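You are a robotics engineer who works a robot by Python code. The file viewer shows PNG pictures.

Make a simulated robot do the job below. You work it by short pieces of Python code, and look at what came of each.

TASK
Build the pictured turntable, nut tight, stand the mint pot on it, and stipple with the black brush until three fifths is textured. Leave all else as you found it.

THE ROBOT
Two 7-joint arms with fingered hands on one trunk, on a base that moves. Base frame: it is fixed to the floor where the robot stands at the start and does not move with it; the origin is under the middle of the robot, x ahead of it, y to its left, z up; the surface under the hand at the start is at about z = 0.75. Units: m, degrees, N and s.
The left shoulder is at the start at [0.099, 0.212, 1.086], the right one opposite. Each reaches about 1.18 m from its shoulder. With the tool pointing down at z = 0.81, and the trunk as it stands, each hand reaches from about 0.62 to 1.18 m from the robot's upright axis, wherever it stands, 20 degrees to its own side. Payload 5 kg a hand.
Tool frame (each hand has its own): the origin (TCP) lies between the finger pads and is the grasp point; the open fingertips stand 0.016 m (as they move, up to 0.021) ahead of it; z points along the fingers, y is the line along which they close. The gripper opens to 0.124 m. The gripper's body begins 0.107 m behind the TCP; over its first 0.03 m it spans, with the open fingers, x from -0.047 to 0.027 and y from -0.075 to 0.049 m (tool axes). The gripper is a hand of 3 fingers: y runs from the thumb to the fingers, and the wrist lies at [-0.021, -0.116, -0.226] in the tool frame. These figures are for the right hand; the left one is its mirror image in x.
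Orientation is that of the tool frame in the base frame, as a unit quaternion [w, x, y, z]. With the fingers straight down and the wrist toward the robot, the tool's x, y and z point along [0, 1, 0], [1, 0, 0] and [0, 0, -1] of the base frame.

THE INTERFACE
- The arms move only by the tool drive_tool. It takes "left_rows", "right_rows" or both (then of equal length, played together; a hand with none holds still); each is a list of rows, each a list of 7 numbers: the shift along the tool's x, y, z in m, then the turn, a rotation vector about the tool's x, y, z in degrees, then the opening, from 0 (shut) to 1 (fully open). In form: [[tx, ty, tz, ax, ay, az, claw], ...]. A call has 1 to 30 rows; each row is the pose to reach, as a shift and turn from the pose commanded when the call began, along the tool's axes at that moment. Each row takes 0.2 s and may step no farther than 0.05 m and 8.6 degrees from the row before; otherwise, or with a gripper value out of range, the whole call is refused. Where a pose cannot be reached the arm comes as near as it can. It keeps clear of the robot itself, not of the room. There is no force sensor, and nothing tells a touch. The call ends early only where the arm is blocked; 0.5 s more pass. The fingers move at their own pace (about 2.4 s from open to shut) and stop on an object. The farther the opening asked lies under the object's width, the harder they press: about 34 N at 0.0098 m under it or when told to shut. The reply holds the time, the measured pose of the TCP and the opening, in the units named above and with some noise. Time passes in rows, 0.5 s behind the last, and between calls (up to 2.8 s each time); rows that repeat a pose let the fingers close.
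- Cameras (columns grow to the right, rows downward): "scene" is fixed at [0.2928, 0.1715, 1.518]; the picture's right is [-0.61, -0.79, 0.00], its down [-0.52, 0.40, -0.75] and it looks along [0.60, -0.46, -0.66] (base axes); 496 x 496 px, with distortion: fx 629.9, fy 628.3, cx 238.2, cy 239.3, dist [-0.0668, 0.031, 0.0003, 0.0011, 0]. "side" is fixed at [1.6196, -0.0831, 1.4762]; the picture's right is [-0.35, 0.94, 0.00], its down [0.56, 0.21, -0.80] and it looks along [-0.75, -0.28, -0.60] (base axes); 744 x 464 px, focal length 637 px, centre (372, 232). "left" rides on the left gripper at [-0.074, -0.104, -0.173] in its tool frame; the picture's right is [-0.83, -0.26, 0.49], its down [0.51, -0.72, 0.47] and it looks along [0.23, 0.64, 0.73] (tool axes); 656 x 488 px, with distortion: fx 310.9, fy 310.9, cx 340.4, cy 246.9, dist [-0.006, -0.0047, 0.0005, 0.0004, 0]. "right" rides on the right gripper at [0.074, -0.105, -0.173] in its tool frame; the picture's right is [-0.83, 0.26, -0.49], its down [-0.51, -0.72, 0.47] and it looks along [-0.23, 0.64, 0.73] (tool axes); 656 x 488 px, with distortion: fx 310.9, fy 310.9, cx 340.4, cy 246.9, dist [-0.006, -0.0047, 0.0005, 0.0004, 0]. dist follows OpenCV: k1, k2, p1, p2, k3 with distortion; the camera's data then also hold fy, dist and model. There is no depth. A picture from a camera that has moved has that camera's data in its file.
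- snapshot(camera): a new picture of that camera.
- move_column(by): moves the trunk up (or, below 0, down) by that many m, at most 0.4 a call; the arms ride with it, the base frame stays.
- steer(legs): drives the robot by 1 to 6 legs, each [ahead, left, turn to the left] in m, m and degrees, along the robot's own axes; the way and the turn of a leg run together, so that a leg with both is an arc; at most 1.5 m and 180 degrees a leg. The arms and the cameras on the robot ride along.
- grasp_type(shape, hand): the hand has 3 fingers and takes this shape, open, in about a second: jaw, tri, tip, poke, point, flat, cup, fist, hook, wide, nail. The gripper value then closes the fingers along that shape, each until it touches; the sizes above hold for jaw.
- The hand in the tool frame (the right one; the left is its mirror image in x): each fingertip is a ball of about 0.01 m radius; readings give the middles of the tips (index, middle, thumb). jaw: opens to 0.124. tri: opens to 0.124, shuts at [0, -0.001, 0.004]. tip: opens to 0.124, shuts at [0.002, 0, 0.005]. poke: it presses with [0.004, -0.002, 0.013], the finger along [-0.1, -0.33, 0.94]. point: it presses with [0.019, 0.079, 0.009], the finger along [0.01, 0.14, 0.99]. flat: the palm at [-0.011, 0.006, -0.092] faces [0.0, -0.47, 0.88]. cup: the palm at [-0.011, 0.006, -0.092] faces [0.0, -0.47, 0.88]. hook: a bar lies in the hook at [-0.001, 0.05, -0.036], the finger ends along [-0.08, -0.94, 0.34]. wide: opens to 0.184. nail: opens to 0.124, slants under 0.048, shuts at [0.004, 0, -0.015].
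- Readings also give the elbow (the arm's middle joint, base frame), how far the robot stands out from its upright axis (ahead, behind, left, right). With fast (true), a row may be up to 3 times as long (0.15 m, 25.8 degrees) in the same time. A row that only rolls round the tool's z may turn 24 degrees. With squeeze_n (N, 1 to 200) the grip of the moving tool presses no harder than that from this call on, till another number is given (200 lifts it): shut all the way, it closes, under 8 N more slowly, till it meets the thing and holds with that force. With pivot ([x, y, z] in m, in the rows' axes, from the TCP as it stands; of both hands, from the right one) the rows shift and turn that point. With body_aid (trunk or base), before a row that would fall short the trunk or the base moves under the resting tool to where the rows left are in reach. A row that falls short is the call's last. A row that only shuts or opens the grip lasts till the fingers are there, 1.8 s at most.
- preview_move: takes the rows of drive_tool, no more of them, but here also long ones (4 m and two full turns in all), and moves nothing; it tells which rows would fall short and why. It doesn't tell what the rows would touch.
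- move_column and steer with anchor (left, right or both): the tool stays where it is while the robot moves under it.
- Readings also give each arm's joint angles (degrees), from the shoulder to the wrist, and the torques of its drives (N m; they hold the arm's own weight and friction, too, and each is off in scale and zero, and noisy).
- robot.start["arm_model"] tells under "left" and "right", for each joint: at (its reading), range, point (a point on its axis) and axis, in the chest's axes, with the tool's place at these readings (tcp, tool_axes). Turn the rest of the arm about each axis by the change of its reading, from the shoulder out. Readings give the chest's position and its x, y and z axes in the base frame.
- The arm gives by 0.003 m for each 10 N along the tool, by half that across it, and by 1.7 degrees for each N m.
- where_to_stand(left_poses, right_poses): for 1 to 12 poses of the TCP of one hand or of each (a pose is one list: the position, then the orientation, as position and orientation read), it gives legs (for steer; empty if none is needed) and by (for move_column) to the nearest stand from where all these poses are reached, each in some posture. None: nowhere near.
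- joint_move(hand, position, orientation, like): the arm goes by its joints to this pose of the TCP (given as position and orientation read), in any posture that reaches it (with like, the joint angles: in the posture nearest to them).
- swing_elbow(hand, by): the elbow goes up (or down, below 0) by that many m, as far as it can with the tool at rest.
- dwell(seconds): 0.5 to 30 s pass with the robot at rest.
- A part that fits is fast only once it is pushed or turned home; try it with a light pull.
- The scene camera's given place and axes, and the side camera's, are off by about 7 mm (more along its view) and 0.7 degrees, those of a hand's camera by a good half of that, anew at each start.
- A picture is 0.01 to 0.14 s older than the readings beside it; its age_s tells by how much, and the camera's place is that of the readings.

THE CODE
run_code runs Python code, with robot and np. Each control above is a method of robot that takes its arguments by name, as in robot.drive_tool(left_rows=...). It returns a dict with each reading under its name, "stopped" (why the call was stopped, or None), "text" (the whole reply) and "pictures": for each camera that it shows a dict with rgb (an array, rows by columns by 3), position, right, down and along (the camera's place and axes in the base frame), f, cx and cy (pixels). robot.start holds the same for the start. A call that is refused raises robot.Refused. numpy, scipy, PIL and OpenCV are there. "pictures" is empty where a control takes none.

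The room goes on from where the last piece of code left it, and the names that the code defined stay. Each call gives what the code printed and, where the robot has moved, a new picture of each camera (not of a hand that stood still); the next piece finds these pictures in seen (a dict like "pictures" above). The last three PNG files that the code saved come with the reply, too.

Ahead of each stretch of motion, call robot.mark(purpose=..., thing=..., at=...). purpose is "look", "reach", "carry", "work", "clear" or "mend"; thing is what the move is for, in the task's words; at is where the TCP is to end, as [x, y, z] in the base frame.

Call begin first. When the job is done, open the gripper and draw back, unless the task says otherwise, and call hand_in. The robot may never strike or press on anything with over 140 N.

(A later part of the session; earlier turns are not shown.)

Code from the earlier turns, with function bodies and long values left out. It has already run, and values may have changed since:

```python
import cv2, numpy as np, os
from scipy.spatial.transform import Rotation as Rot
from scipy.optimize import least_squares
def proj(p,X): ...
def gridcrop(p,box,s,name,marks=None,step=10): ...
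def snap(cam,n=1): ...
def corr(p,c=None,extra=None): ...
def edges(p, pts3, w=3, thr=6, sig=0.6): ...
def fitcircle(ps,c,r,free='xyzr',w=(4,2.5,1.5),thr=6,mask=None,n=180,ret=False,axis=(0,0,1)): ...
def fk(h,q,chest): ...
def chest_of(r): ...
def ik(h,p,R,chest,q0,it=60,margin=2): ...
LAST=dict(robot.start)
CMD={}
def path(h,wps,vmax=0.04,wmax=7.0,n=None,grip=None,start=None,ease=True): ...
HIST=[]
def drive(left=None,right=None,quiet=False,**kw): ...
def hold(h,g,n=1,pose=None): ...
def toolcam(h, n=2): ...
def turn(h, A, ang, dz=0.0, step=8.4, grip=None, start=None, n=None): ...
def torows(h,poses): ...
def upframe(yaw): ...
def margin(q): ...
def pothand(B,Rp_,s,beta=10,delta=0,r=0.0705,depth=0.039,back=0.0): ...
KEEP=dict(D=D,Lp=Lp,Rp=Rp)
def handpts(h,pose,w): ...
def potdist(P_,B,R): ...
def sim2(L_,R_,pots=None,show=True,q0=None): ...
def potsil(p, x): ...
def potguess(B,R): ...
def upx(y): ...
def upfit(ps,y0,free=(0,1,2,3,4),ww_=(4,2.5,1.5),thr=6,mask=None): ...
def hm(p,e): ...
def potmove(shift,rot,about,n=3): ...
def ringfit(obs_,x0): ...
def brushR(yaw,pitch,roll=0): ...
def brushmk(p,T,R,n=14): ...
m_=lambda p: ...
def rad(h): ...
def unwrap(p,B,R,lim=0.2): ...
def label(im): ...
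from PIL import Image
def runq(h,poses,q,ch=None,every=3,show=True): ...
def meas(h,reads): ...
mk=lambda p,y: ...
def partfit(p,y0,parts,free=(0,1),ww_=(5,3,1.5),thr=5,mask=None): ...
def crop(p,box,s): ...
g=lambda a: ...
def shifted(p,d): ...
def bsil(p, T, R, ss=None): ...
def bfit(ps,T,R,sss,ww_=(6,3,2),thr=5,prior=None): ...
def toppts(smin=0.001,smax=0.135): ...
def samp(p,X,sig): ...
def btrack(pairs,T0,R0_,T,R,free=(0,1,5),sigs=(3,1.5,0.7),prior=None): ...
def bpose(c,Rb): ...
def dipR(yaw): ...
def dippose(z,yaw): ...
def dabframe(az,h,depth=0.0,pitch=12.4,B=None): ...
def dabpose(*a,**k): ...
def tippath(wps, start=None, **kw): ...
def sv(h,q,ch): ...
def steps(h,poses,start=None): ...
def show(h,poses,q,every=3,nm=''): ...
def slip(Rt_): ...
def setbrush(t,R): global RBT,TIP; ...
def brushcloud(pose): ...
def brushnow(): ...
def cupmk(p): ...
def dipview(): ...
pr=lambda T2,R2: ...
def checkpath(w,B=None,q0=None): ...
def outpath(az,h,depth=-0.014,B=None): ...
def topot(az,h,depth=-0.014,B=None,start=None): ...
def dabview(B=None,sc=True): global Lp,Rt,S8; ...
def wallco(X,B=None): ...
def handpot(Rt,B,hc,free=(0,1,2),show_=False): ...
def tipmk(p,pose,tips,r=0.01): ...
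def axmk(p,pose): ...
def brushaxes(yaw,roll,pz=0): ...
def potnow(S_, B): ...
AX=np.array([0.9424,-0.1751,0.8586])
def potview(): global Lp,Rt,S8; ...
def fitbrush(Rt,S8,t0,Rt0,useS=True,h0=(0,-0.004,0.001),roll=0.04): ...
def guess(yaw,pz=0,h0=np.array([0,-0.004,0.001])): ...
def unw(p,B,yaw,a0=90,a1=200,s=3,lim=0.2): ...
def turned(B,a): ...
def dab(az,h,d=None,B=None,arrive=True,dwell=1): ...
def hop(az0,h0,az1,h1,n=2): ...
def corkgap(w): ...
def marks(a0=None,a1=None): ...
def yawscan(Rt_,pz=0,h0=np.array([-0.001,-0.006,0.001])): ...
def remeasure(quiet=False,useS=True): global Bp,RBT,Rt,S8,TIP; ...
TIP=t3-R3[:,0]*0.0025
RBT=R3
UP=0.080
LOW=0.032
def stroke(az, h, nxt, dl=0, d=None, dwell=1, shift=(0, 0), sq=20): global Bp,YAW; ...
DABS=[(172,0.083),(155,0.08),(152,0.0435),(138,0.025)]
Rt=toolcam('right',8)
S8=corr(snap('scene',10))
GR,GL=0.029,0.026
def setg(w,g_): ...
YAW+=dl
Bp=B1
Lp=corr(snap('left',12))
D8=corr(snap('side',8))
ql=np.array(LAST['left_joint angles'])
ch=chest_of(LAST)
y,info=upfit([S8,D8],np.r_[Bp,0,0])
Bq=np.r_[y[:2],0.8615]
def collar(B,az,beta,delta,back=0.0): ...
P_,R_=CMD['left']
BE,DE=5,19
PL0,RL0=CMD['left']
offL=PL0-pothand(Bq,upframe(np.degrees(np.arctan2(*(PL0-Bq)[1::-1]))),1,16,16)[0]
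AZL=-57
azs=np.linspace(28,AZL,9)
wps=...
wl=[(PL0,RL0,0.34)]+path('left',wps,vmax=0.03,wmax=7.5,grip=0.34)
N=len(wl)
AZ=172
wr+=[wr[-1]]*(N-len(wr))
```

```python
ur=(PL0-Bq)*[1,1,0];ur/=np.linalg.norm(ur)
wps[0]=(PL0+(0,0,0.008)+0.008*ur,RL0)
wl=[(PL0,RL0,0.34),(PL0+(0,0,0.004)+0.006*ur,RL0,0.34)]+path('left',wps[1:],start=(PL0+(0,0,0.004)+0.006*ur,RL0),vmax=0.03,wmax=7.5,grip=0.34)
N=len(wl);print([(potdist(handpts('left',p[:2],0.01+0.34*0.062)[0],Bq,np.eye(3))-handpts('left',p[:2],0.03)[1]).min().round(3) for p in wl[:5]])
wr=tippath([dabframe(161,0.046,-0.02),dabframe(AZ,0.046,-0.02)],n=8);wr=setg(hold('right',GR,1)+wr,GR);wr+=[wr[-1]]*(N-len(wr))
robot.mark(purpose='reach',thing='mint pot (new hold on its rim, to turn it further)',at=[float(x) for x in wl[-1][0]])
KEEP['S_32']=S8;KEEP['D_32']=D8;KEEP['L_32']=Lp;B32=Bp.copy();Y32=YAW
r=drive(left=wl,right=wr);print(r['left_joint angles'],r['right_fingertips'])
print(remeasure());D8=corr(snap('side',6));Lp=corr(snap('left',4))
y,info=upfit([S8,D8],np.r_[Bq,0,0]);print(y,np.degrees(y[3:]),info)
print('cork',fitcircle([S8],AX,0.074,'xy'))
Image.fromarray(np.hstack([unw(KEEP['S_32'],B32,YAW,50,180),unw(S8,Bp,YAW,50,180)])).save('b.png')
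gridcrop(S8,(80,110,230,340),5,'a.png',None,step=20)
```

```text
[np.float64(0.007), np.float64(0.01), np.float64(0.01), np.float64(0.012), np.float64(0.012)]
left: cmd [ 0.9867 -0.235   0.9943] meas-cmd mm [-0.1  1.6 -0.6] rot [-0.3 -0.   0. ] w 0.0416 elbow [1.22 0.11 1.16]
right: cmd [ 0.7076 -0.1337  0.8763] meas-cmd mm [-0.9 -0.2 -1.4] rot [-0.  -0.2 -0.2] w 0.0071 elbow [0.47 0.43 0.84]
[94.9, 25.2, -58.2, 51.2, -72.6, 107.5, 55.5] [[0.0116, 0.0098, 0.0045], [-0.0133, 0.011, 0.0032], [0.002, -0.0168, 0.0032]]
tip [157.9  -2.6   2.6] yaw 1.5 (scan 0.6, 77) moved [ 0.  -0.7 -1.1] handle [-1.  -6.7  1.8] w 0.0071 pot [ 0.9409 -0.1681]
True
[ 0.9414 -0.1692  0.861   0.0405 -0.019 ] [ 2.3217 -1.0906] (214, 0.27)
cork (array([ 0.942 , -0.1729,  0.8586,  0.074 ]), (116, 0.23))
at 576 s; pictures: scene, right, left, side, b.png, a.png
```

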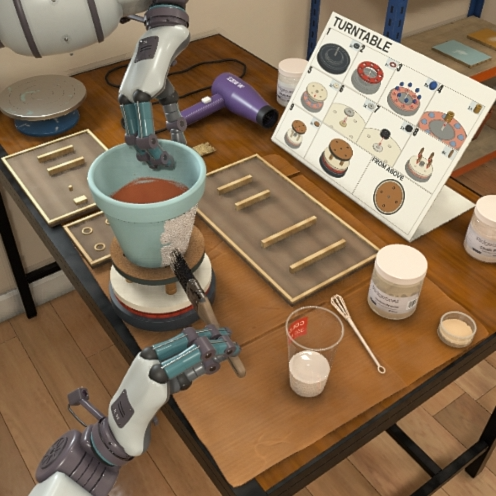

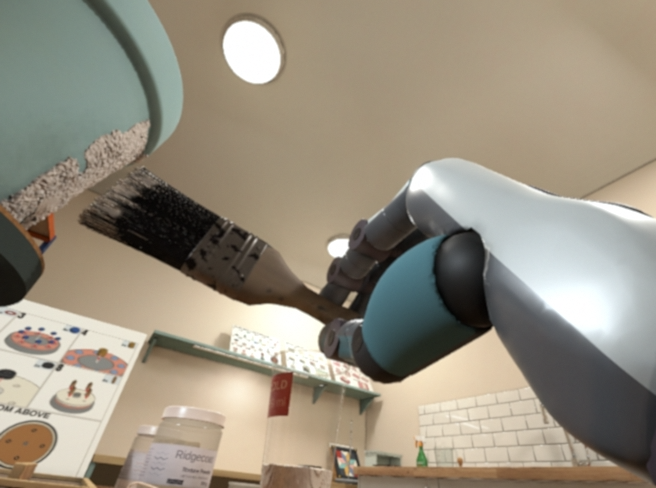

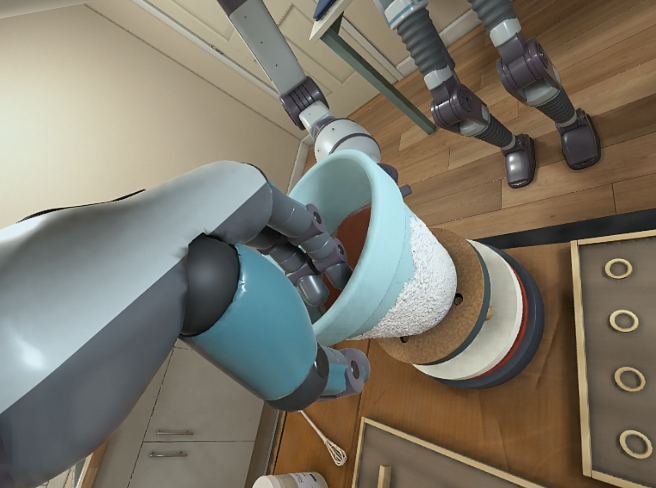

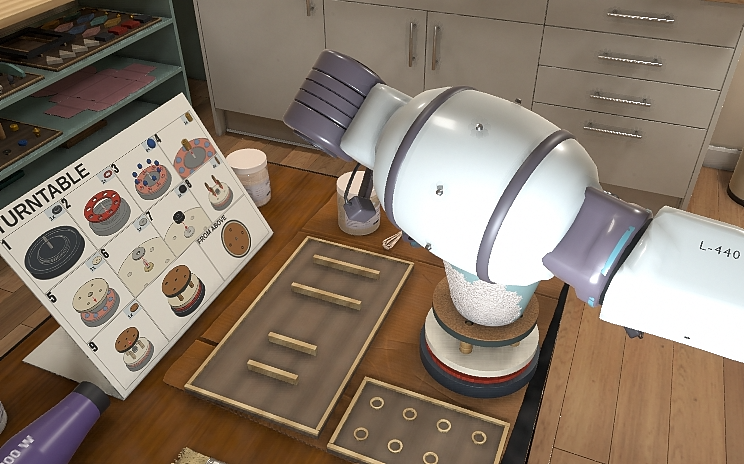

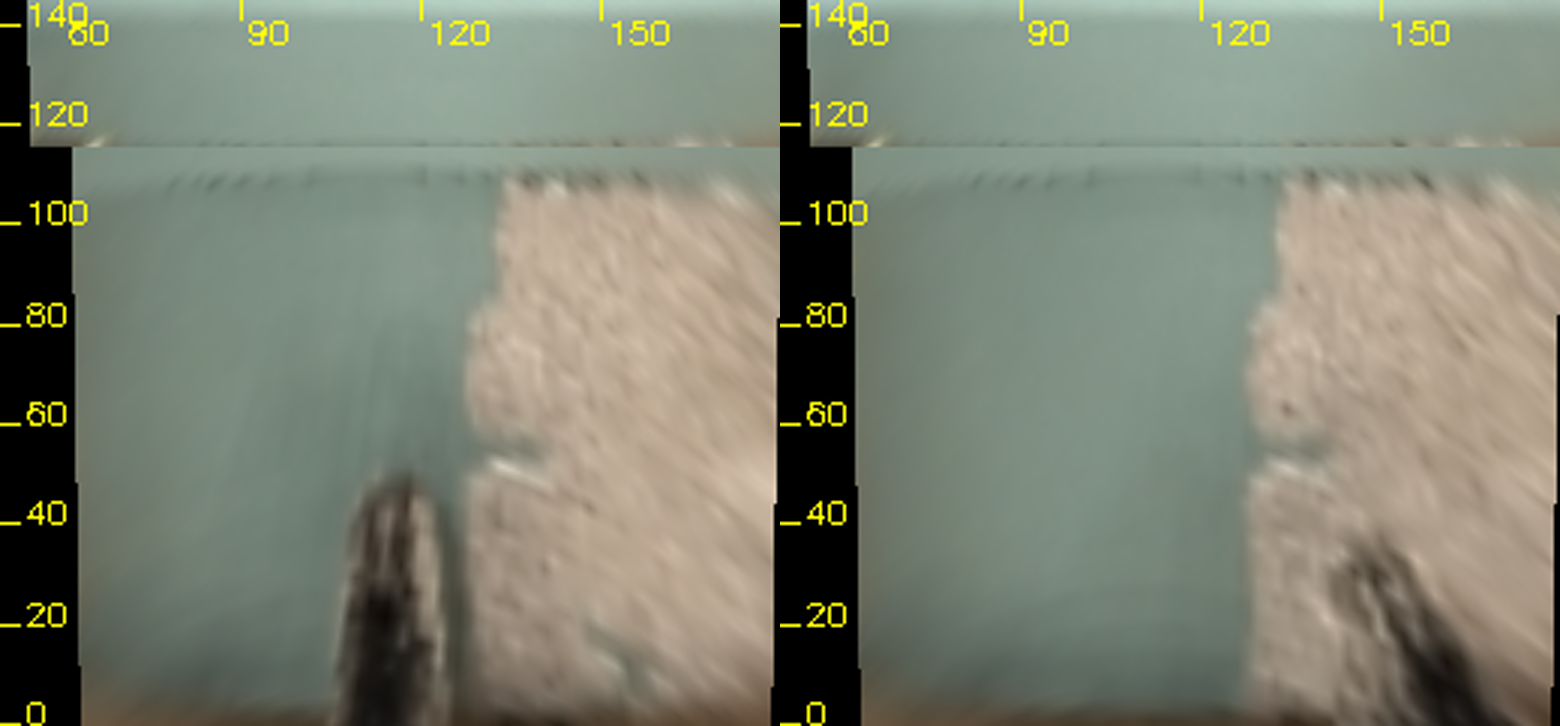

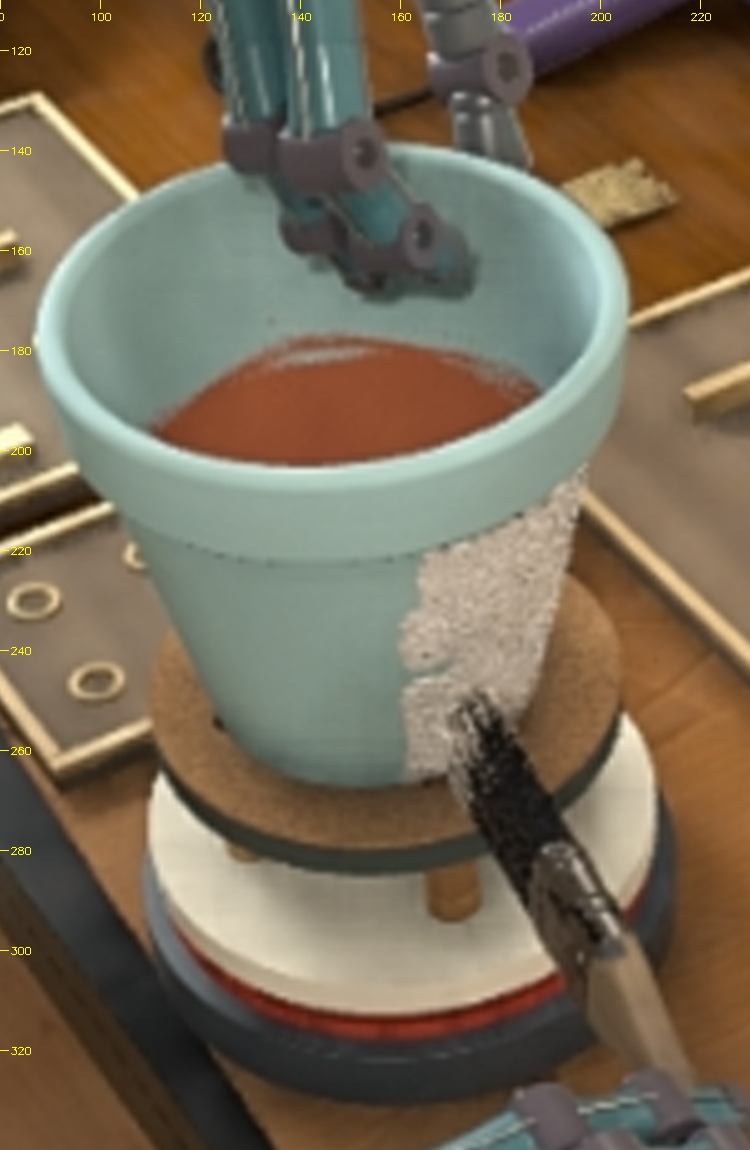

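```python
Lt=toolcam('left',4)
yL=partfit(Lt,np.r_[Bq,0,0],(0,1,2,3,4,5),mask=lambda e:(e[:,0]>330)|(e[:,1]<185));print(yL)
yL2=partfit(Lp,np.r_[Bq,0,0],(0,1,2,3,4,5),mask=lambda e:(e[:,0]>330)|(e[:,1]<185));print(yL2)
P_,R_=CMD['left'];tp=np.array([[-0.012,0.0,0.0045],[0.012,0,0.0045],[0,0,0.003]])
for B_ in (yL[0][:3],Bq,Bp): L=P_+tp@R_.T-B_;print(np.hypot(L[:,0],L[:,1]).round(4),L[:,2].round(4))
gridcrop(Lt,(270,130,560,400),4,'a.png',np.vstack([proj(Lt,c_) for c_ in potsil(Lt,upx(yL[0]))]),step=20)
```

```text
(array([ 0.943 , -0.172 ,  0.8615,  0.    ,  0.    ]), 83, np.float64(0.44))
(array([ 0.9418, -0.1687,  0.8615,  0.    ,  0.    ]), 89, np.float64(0.39))
[0.0773 0.077  0.0764] [0.1246 0.1324 0.1299]
[0.0788 0.0788 0.0781] [0.1246 0.1324 0.1299]
[0.0815 0.0814 0.0808] [0.1241 0.1319 0.1294]
at 576 s; pictures: a.png
```

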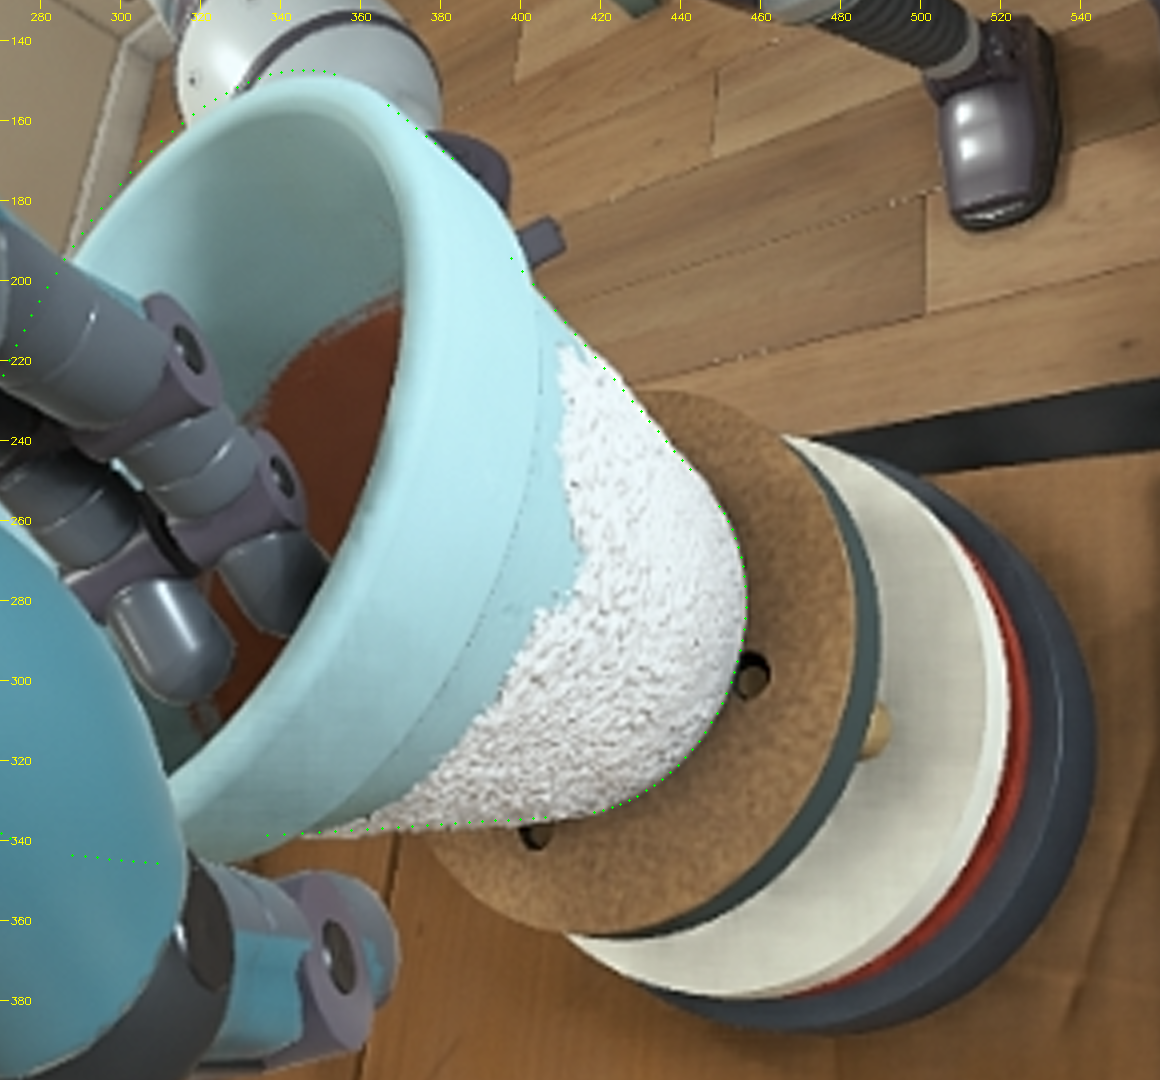

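```python
r=drive(left=hold('left',GL,1),squeeze_n=7);print(r['left_fingertips'])
S8=corr(snap('scene',3));print(potnow(S8,Bp),fitcircle([S8],AX,0.074,'xy')[0])
dl=21
wl=turn('left',AX,dl,n=5)
robot.mark(purpose='work',thing='turn the mint pot on the turntable',at=[float(x) for x in wl[-1][0]])
r=drive(left=wl);YAW+=dl;Bp=turned(Bp,dl);print(Bp,r['left_fingertips'])
print(remeasure());print('cork',fitcircle([S8],AX,0.074,'xy')[0]);marks()
gridcrop(S8,(80,110,230,340),5,'a.png',None,step=20)
```

```text
left: cmd [ 0.9867 -0.235   0.9943] meas-cmd mm [-0.4  1.2 -0.5] rot [-0.2 -0.3  0.2] w 0.0062 elbow [1.22 0.11 1.16]
[[-0.012, 0.0108, 0.0047], [0.0125, 0.0091, 0.005], [0.0006, -0.0153, 0.003]]
[ 0.9429 -0.1689  0.862 ] [ 0.9437 -0.1736  0.8586  0.074 ]
left: cmd [ 1.0052 -0.2152  0.9943] meas-cmd mm [-0.7  1.6  1. ] rot [ 0.1 -0.1 -0.1] w 0.0057 elbow [1.3  0.16 1.13]
[ 0.9385 -0.1692  0.862 ] [[-0.0119, 0.0104, 0.0064], [0.0125, 0.0091, 0.005], [0.0006, -0.0153, 0.003]]
tip [157.9  -2.5   2.9] yaw 1.5 (scan 0.3, 70) moved [-0.   0.1  0.3] handle [-1.  -6.8  1.7] w 0.0071 pot [ 0.941  -0.1679]
False
cork [ 0.9436 -0.1722  0.8586  0.074 ]
at 579 s; pictures: scene, left, side, b.png, c.png, a.png
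```

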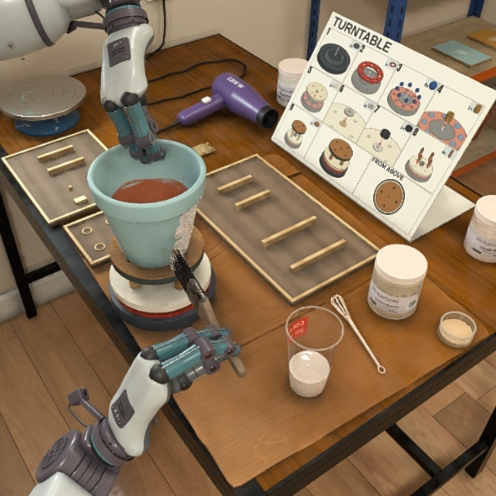

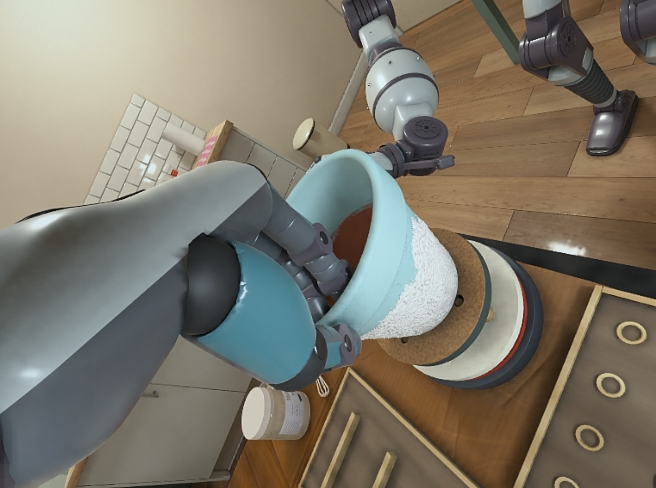

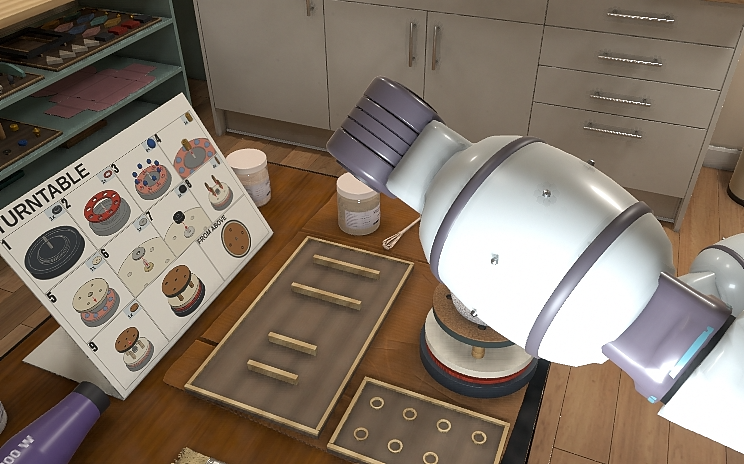

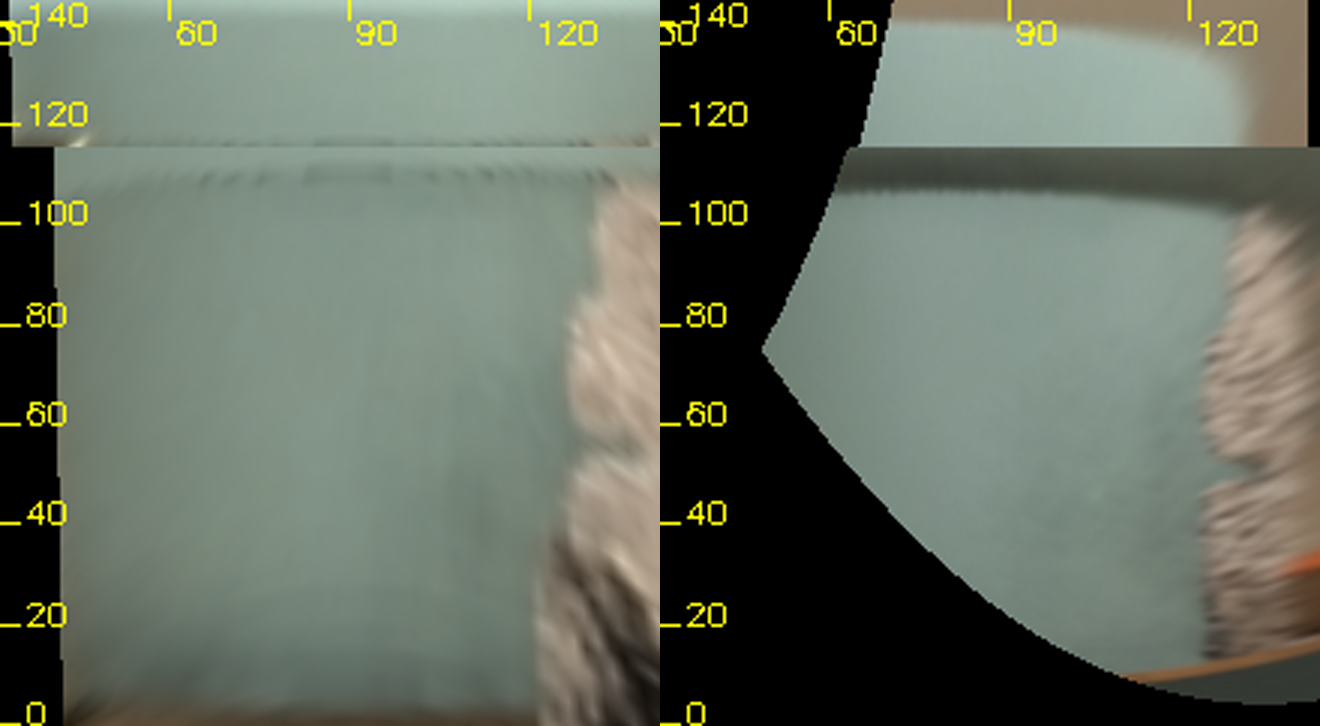

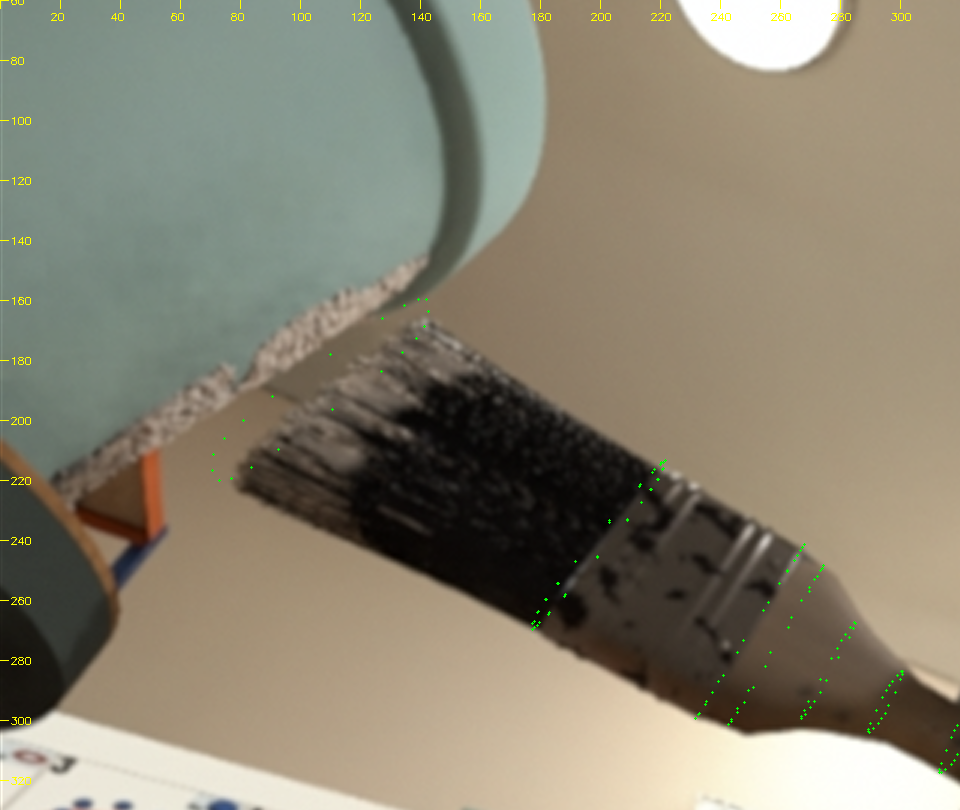

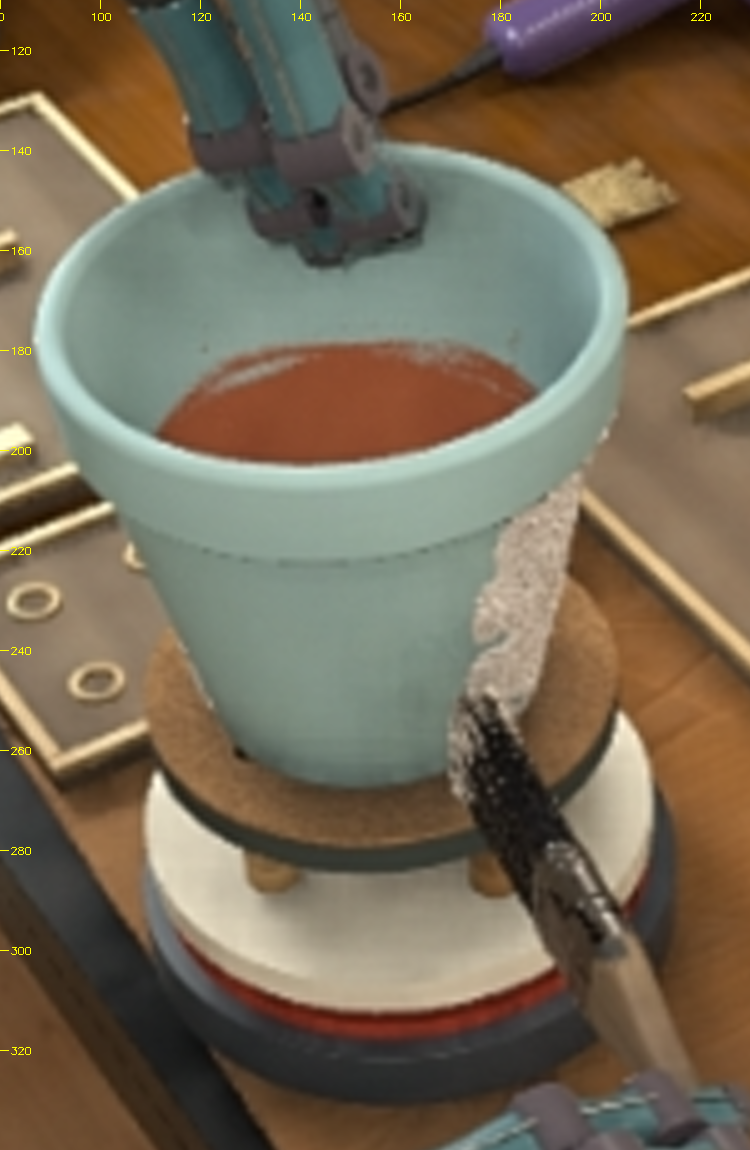

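```python
YAW=51.5;DEP=0.0045
def stroke(az,h,nxt,dl=0,d=None,dwell=1,shift=(0,0)):
    # one dab at (az,h); then the brush goes to its next stand-off while the left hand turns the pot by dl
    global YAW,Bp
    w=dab(az,h,d,dwell=dwell);B1=turned(Bp,dl)+np.r_[shift,0]
    P_,R_=CMD['right'];c_=P_+R_@TIP;c1=w[0][0]+w[0][1]@TIP
    if np.linalg.norm(c1-c_)>0.012: w=tippath([(c1-w[0][1]@RBT[:,0]*0.002,w[0][1]@RBT)],n=2,ease=False)[:1]+w
    far=abs(nxt[1]-h)>0.02 or abs(nxt[0]-az)>6
    n=3 if (dl or far) else 1
    if dl>16: n=int(np.ceil(dl/7))+1
    w+=tippath([dabframe(nxt[0],nxt[1],-0.013,B=B1,pitch=12.4 if nxt[1]>0.05 else 11.8)],start=w[-1][:2],n=n);w=setg(w,GR)
    assert corkgap(w)>0.003,corkgap(w)
    if dl:
        wl=turn('left',AX,dl,n=n);wl=[(p+np.r_[shift,0]*(i+1)/n,R,g_) for i,(p,R,g_) in enumerate(wl)]
        r=drive(left=setg(hold('left',GL,len(w)-n)+wl,GL),right=w,squeeze_n=30,quiet=True)
    else: r=drive(right=w,squeeze_n=30,quiet=True)
    DABS.append((az-YAW,h));YAW+=dl;Bp=B1;return r
def after():
    ok=remeasure();print(ok,'left w',LAST['left_width'],'cork',fitcircle([S8],AX,0.074,'xy')[0][:2].round(4),'YAW',YAW,'t',LAST['t'])
    marks(int(110-YAW),int(220-YAW));gridcrop(S8,(90,180,225,320),7,'a.png',None,step=20);return ok
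robot.mark(purpose='work',thing='stipple the mint pot',at=[float(x) for x in dabpose(170,UP,0)[0]])
r=stroke(170,LOW,(174,UP));after()
```

```text
tip [158.   -5.7   0.9] yaw 0.5 (scan -0.4, 65) moved [ 0.1 -3.2 -2. ] handle [-1. -7.  1.] w 0.0067 pot [ 0.941  -0.1681]
False left w 0.006 cork [ 0.9436 -0.1723] YAW 51.5 t 582.0
at 582 s; pictures: scene, right, side, b.png, c.png, a.png
```

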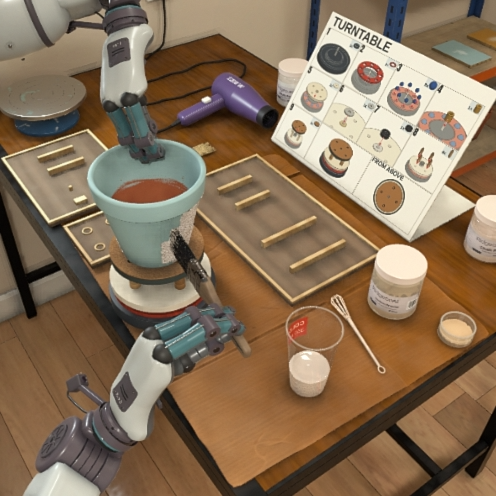

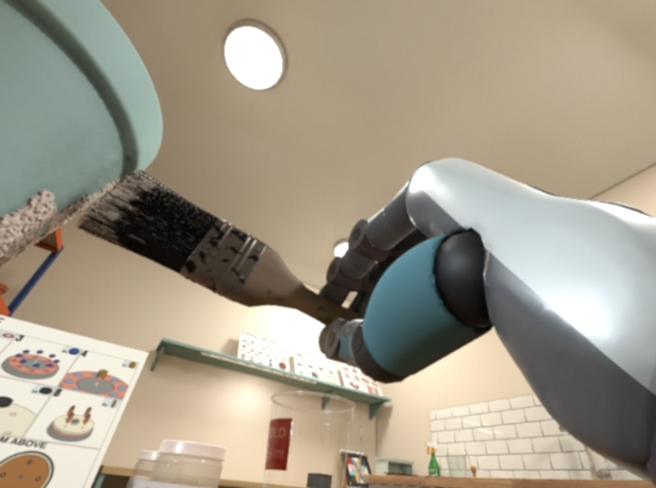

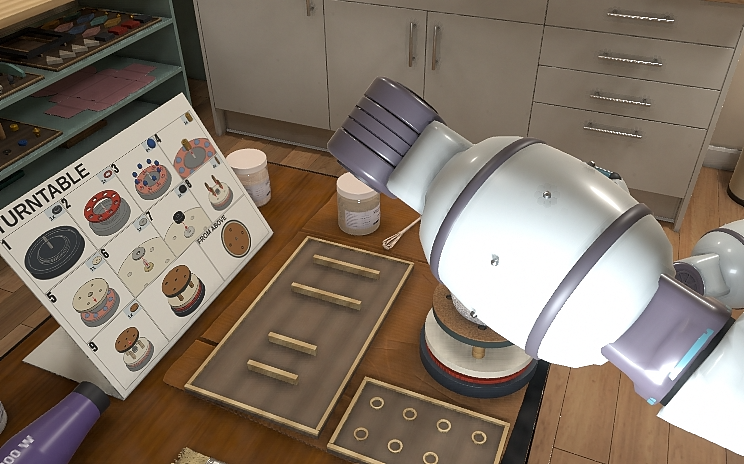

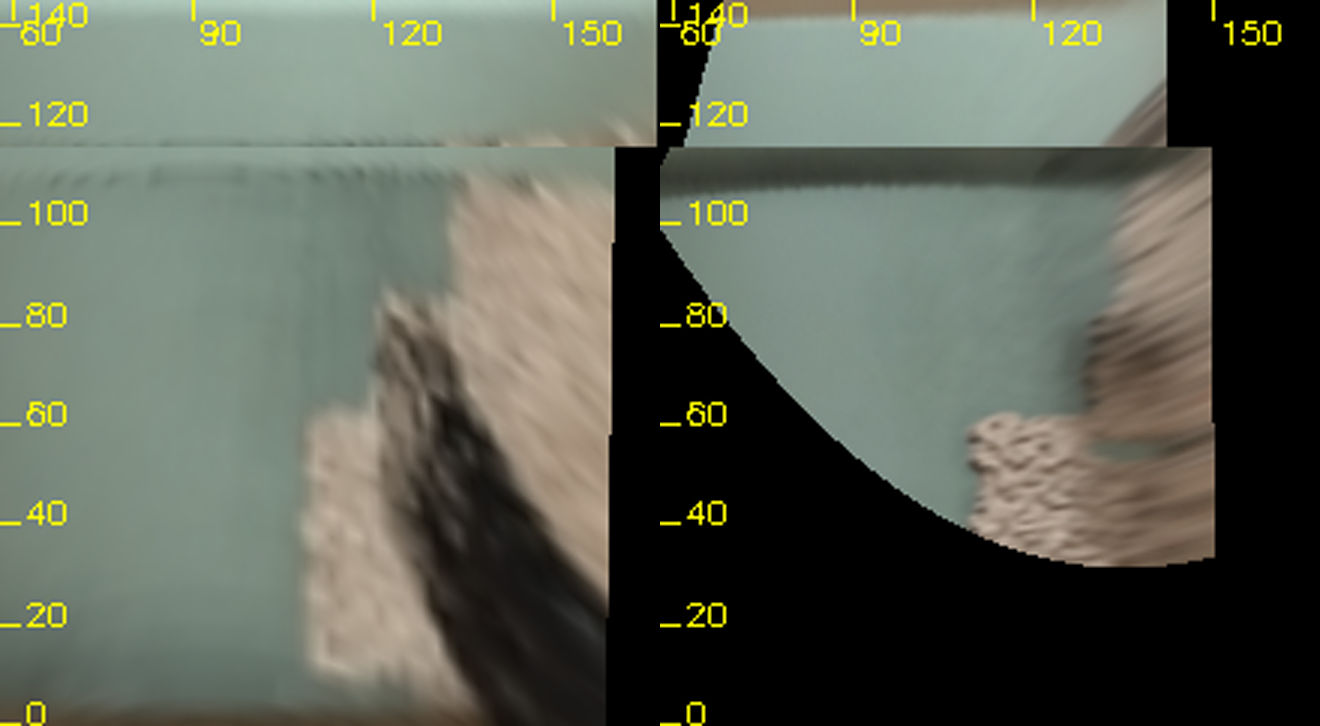

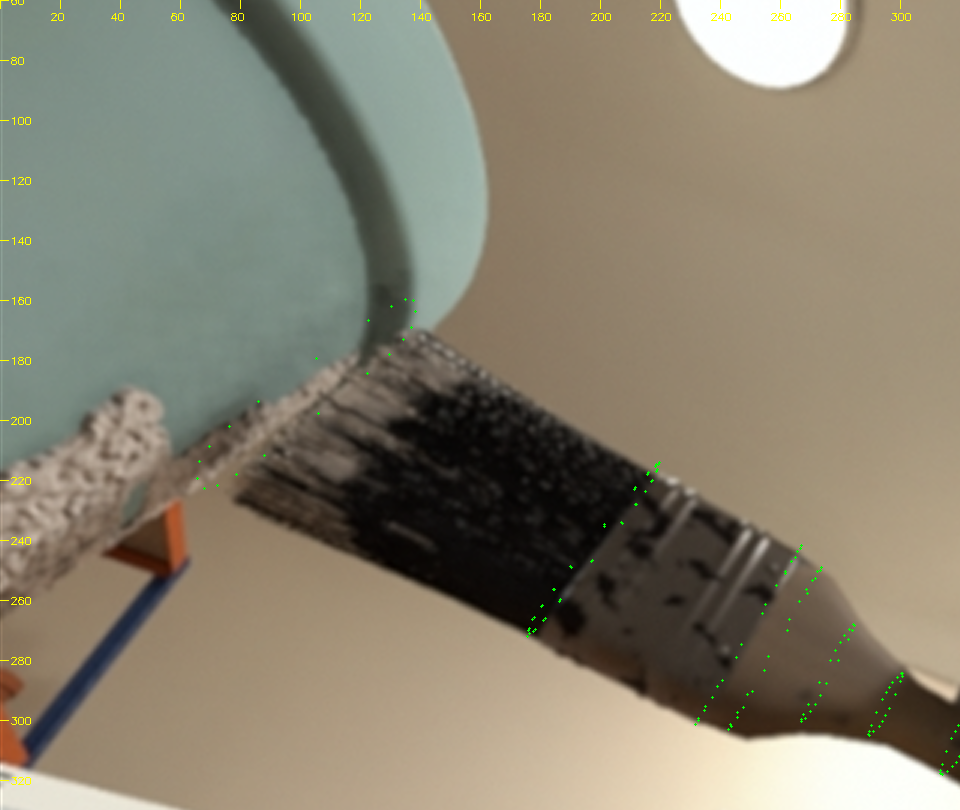

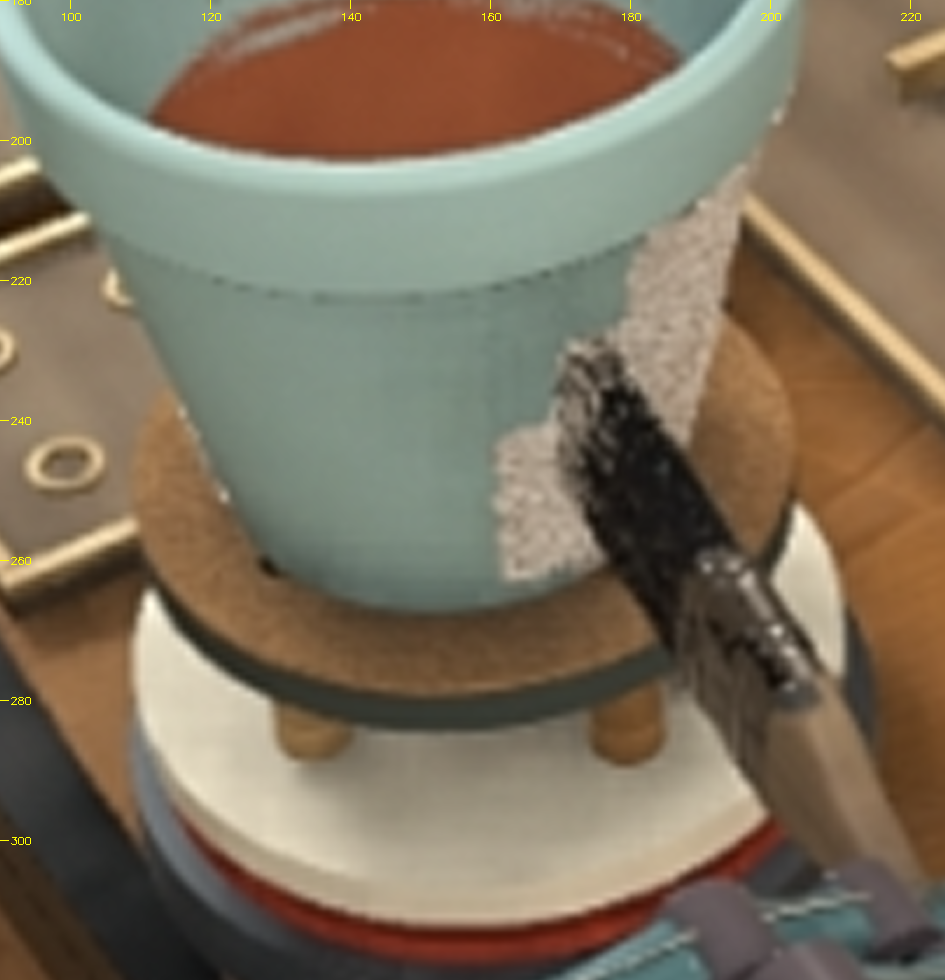

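```python
LOW=0.0298
r=stroke(176,UP,(173.5,UP),dl=12,shift=(-0.0008,-0.0015));after()
```

```text
tip [157.9  -3.3   5.9] yaw 1.2 (scan -0.4, 55) moved [-0.1  2.4  5. ] handle [-1.  -6.5  1.8] w 0.0067 pot [ 0.9402 -0.1679]
False left w 0.0057 cork [ 0.9431 -0.1719] YAW 63.5 t 584.4
at 584 s; pictures: scene, right, left, side, b.png, c.png, a.png
```

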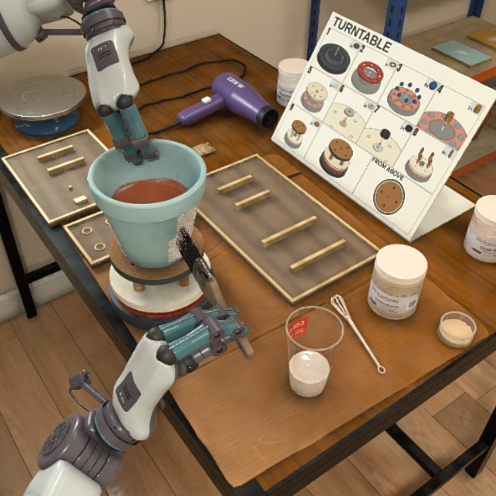

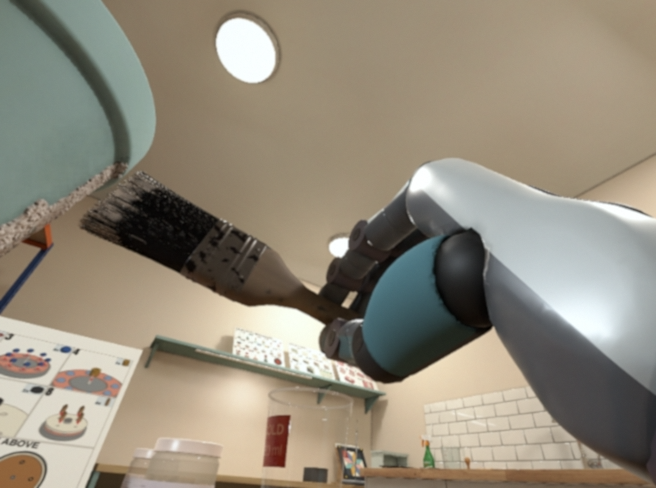

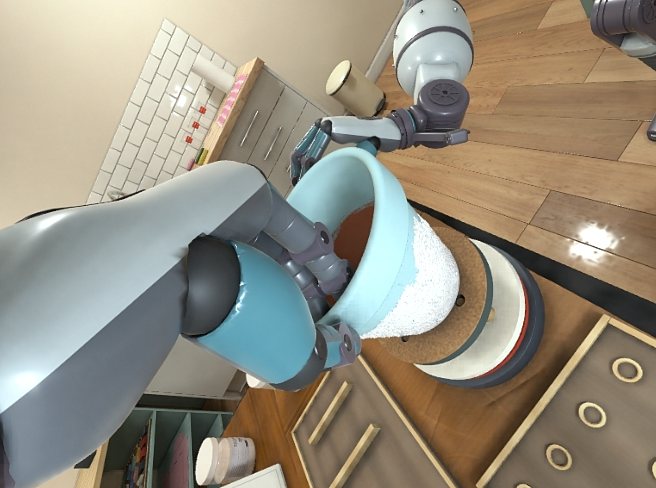

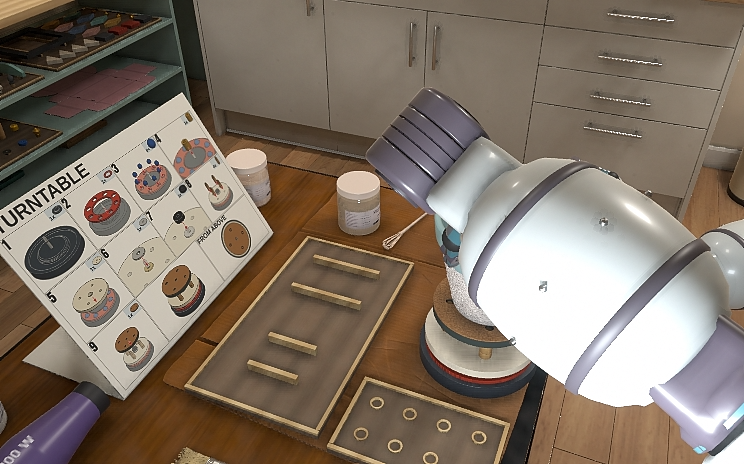

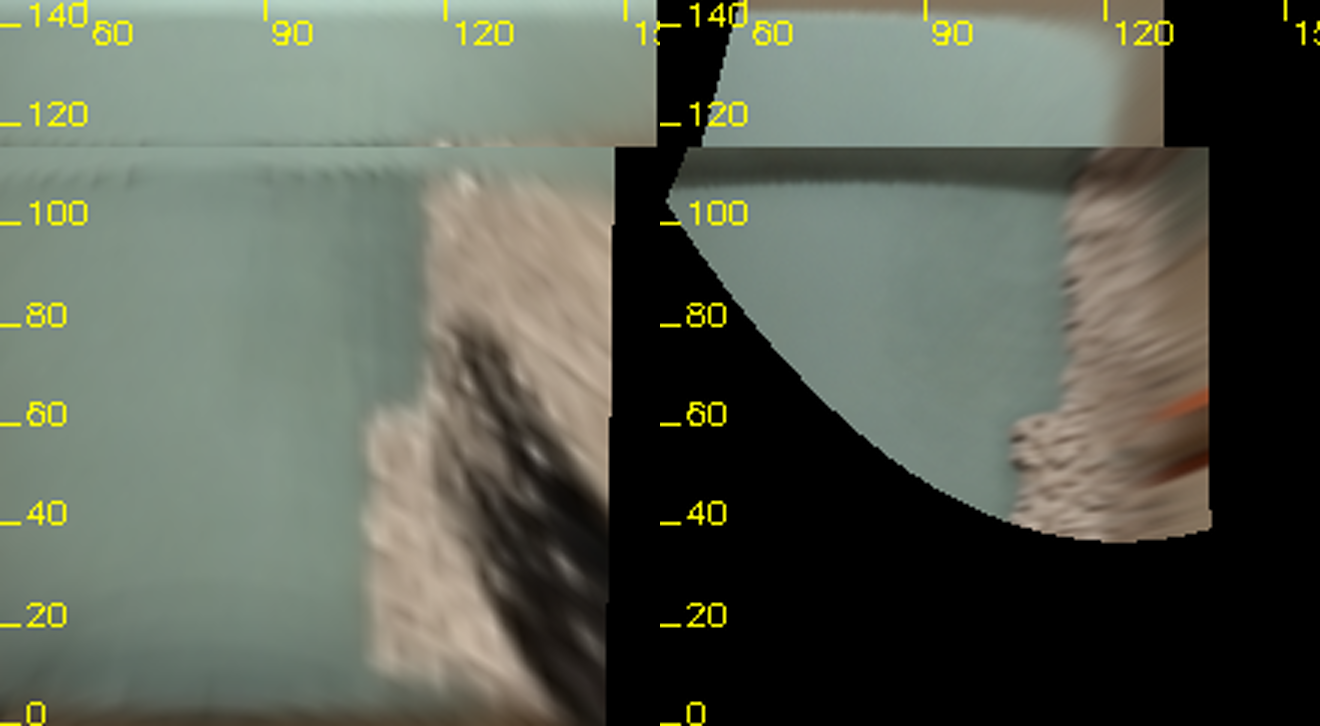

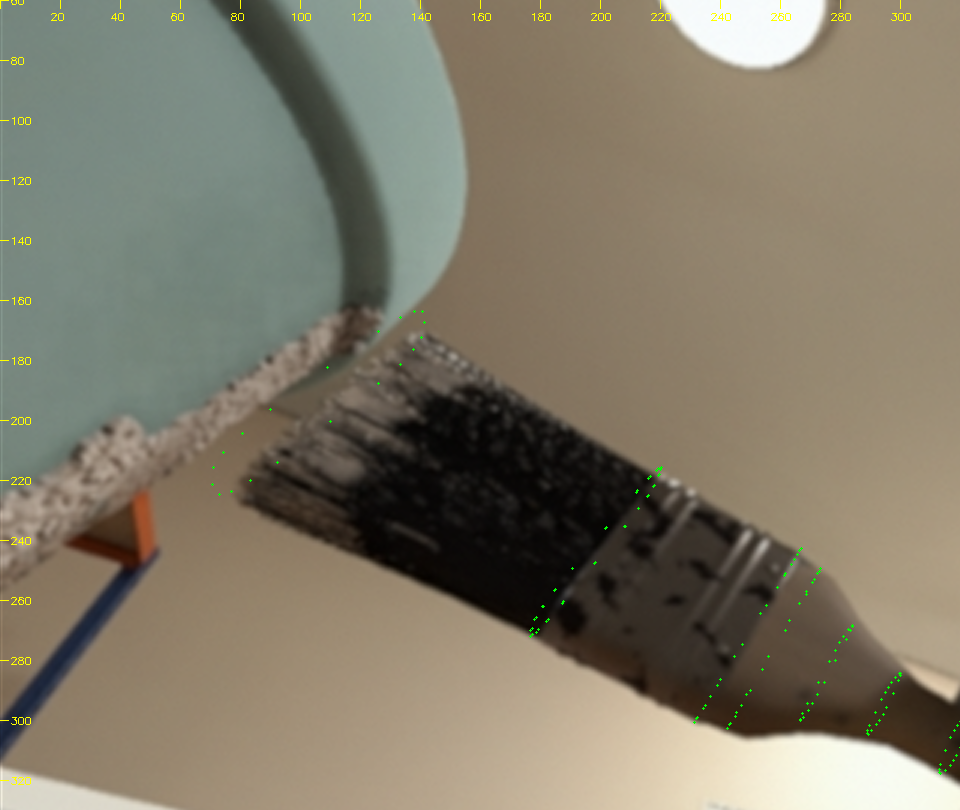

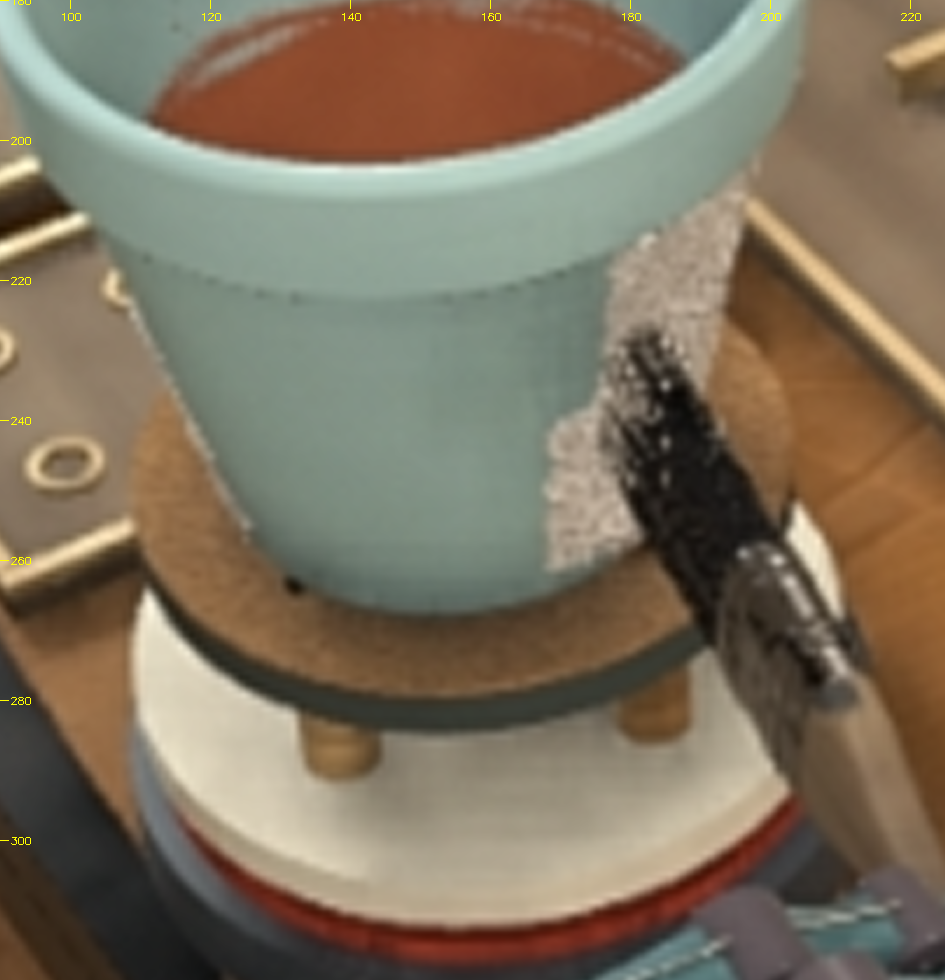

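```python
YAW=62.0;UP=0.0785
def remeasure(quiet=False):
    # the brush's up-down lean from the hand picture; its sideways place is held at the mean of the earlier fits
    global S8,Rt,TIP,RBT,Bp
    S8=corr(snap('scene',3));Rt=toolcam('right',2);P1,R1=CMD['right']
    h0=np.array([-0.001,-0.0068,0.0012]);pz=0.65
    def sc_(y_):
        t,R=guess(y_,pz,h0);C=bsil(Rt,P1+R1@t,R1@R,np.linspace(0.058,0.088,14));return C
    y_=np.degrees(np.arcsin(RBT[1,0]));y1,sc=yawscan(Rt,pz,h0);y_=y1+0.6
    for ww in (4,2.5):
        t,R=guess(y_,pz,h0);C=bsil(Rt,P1+R1@t,R1@R,np.linspace(0.03,0.125,36));E=[edges(Rt,c_,ww,5) for c_ in C];Ls=[((c_-P1)@R1-t)@R for c_ in C]
        def f(v):
            t,R=guess(v[0],pz,h0);return np.concatenate([((proj(Rt,P1+(t+l@R.T)@R1.T)-e)*n).sum(1)[ok] for l,(e,n,ok) in zip(Ls,E)])
        s=least_squares(f,[y_],loss='soft_l1',f_scale=0.7);y_=s.x[0]
    t,R=guess(y_,pz,h0);old=TIP;TIP=t-R[:,0]*0.0025;RBT=R;Bp=potnow(S8,Bp)
    if not quiet: print('tip',(TIP*1000).round(1),'yaw %.1f (scan %.1f)'%(y_,y1),'res %.2f n %d'%(np.median(np.abs(s.fun)),len(s.fun)),'w',LAST['right_width'],'pot',Bp[:2].round(4))
    return bool(np.linalg.norm(TIP-old)<0.007 and abs(y_-y1)<1.8 and len(s.fun)>45 and LAST['right_width']>0.005)
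print(remeasure())
r=stroke(173.5,UP,(170,UP),dl=12,shift=(0,-0.001))
if remeasure():
    r=stroke(170,UP,(174,LOW))
after()
```

```text
tip [158.   -4.4   3. ] yaw 0.9 (scan 0.3) res 0.45 n 44 w 0.0067 pot [ 0.9403 -0.1679]
False
tip [157.9  -1.1   3. ] yaw 2.1 (scan 1.2) res 0.50 n 43 w 0.0065 pot [ 0.9392 -0.1685]
tip [157.9  -1.1   3. ] yaw 2.1 (scan 1.2) res 0.49 n 42 w 0.0065 pot [ 0.9392 -0.1685]
False left w 0.0056 cork [ 0.9429 -0.1716] YAW 74.0 t 586.7
at 587 s; pictures: scene, right, left, side, b.png, c.png, a.png
```

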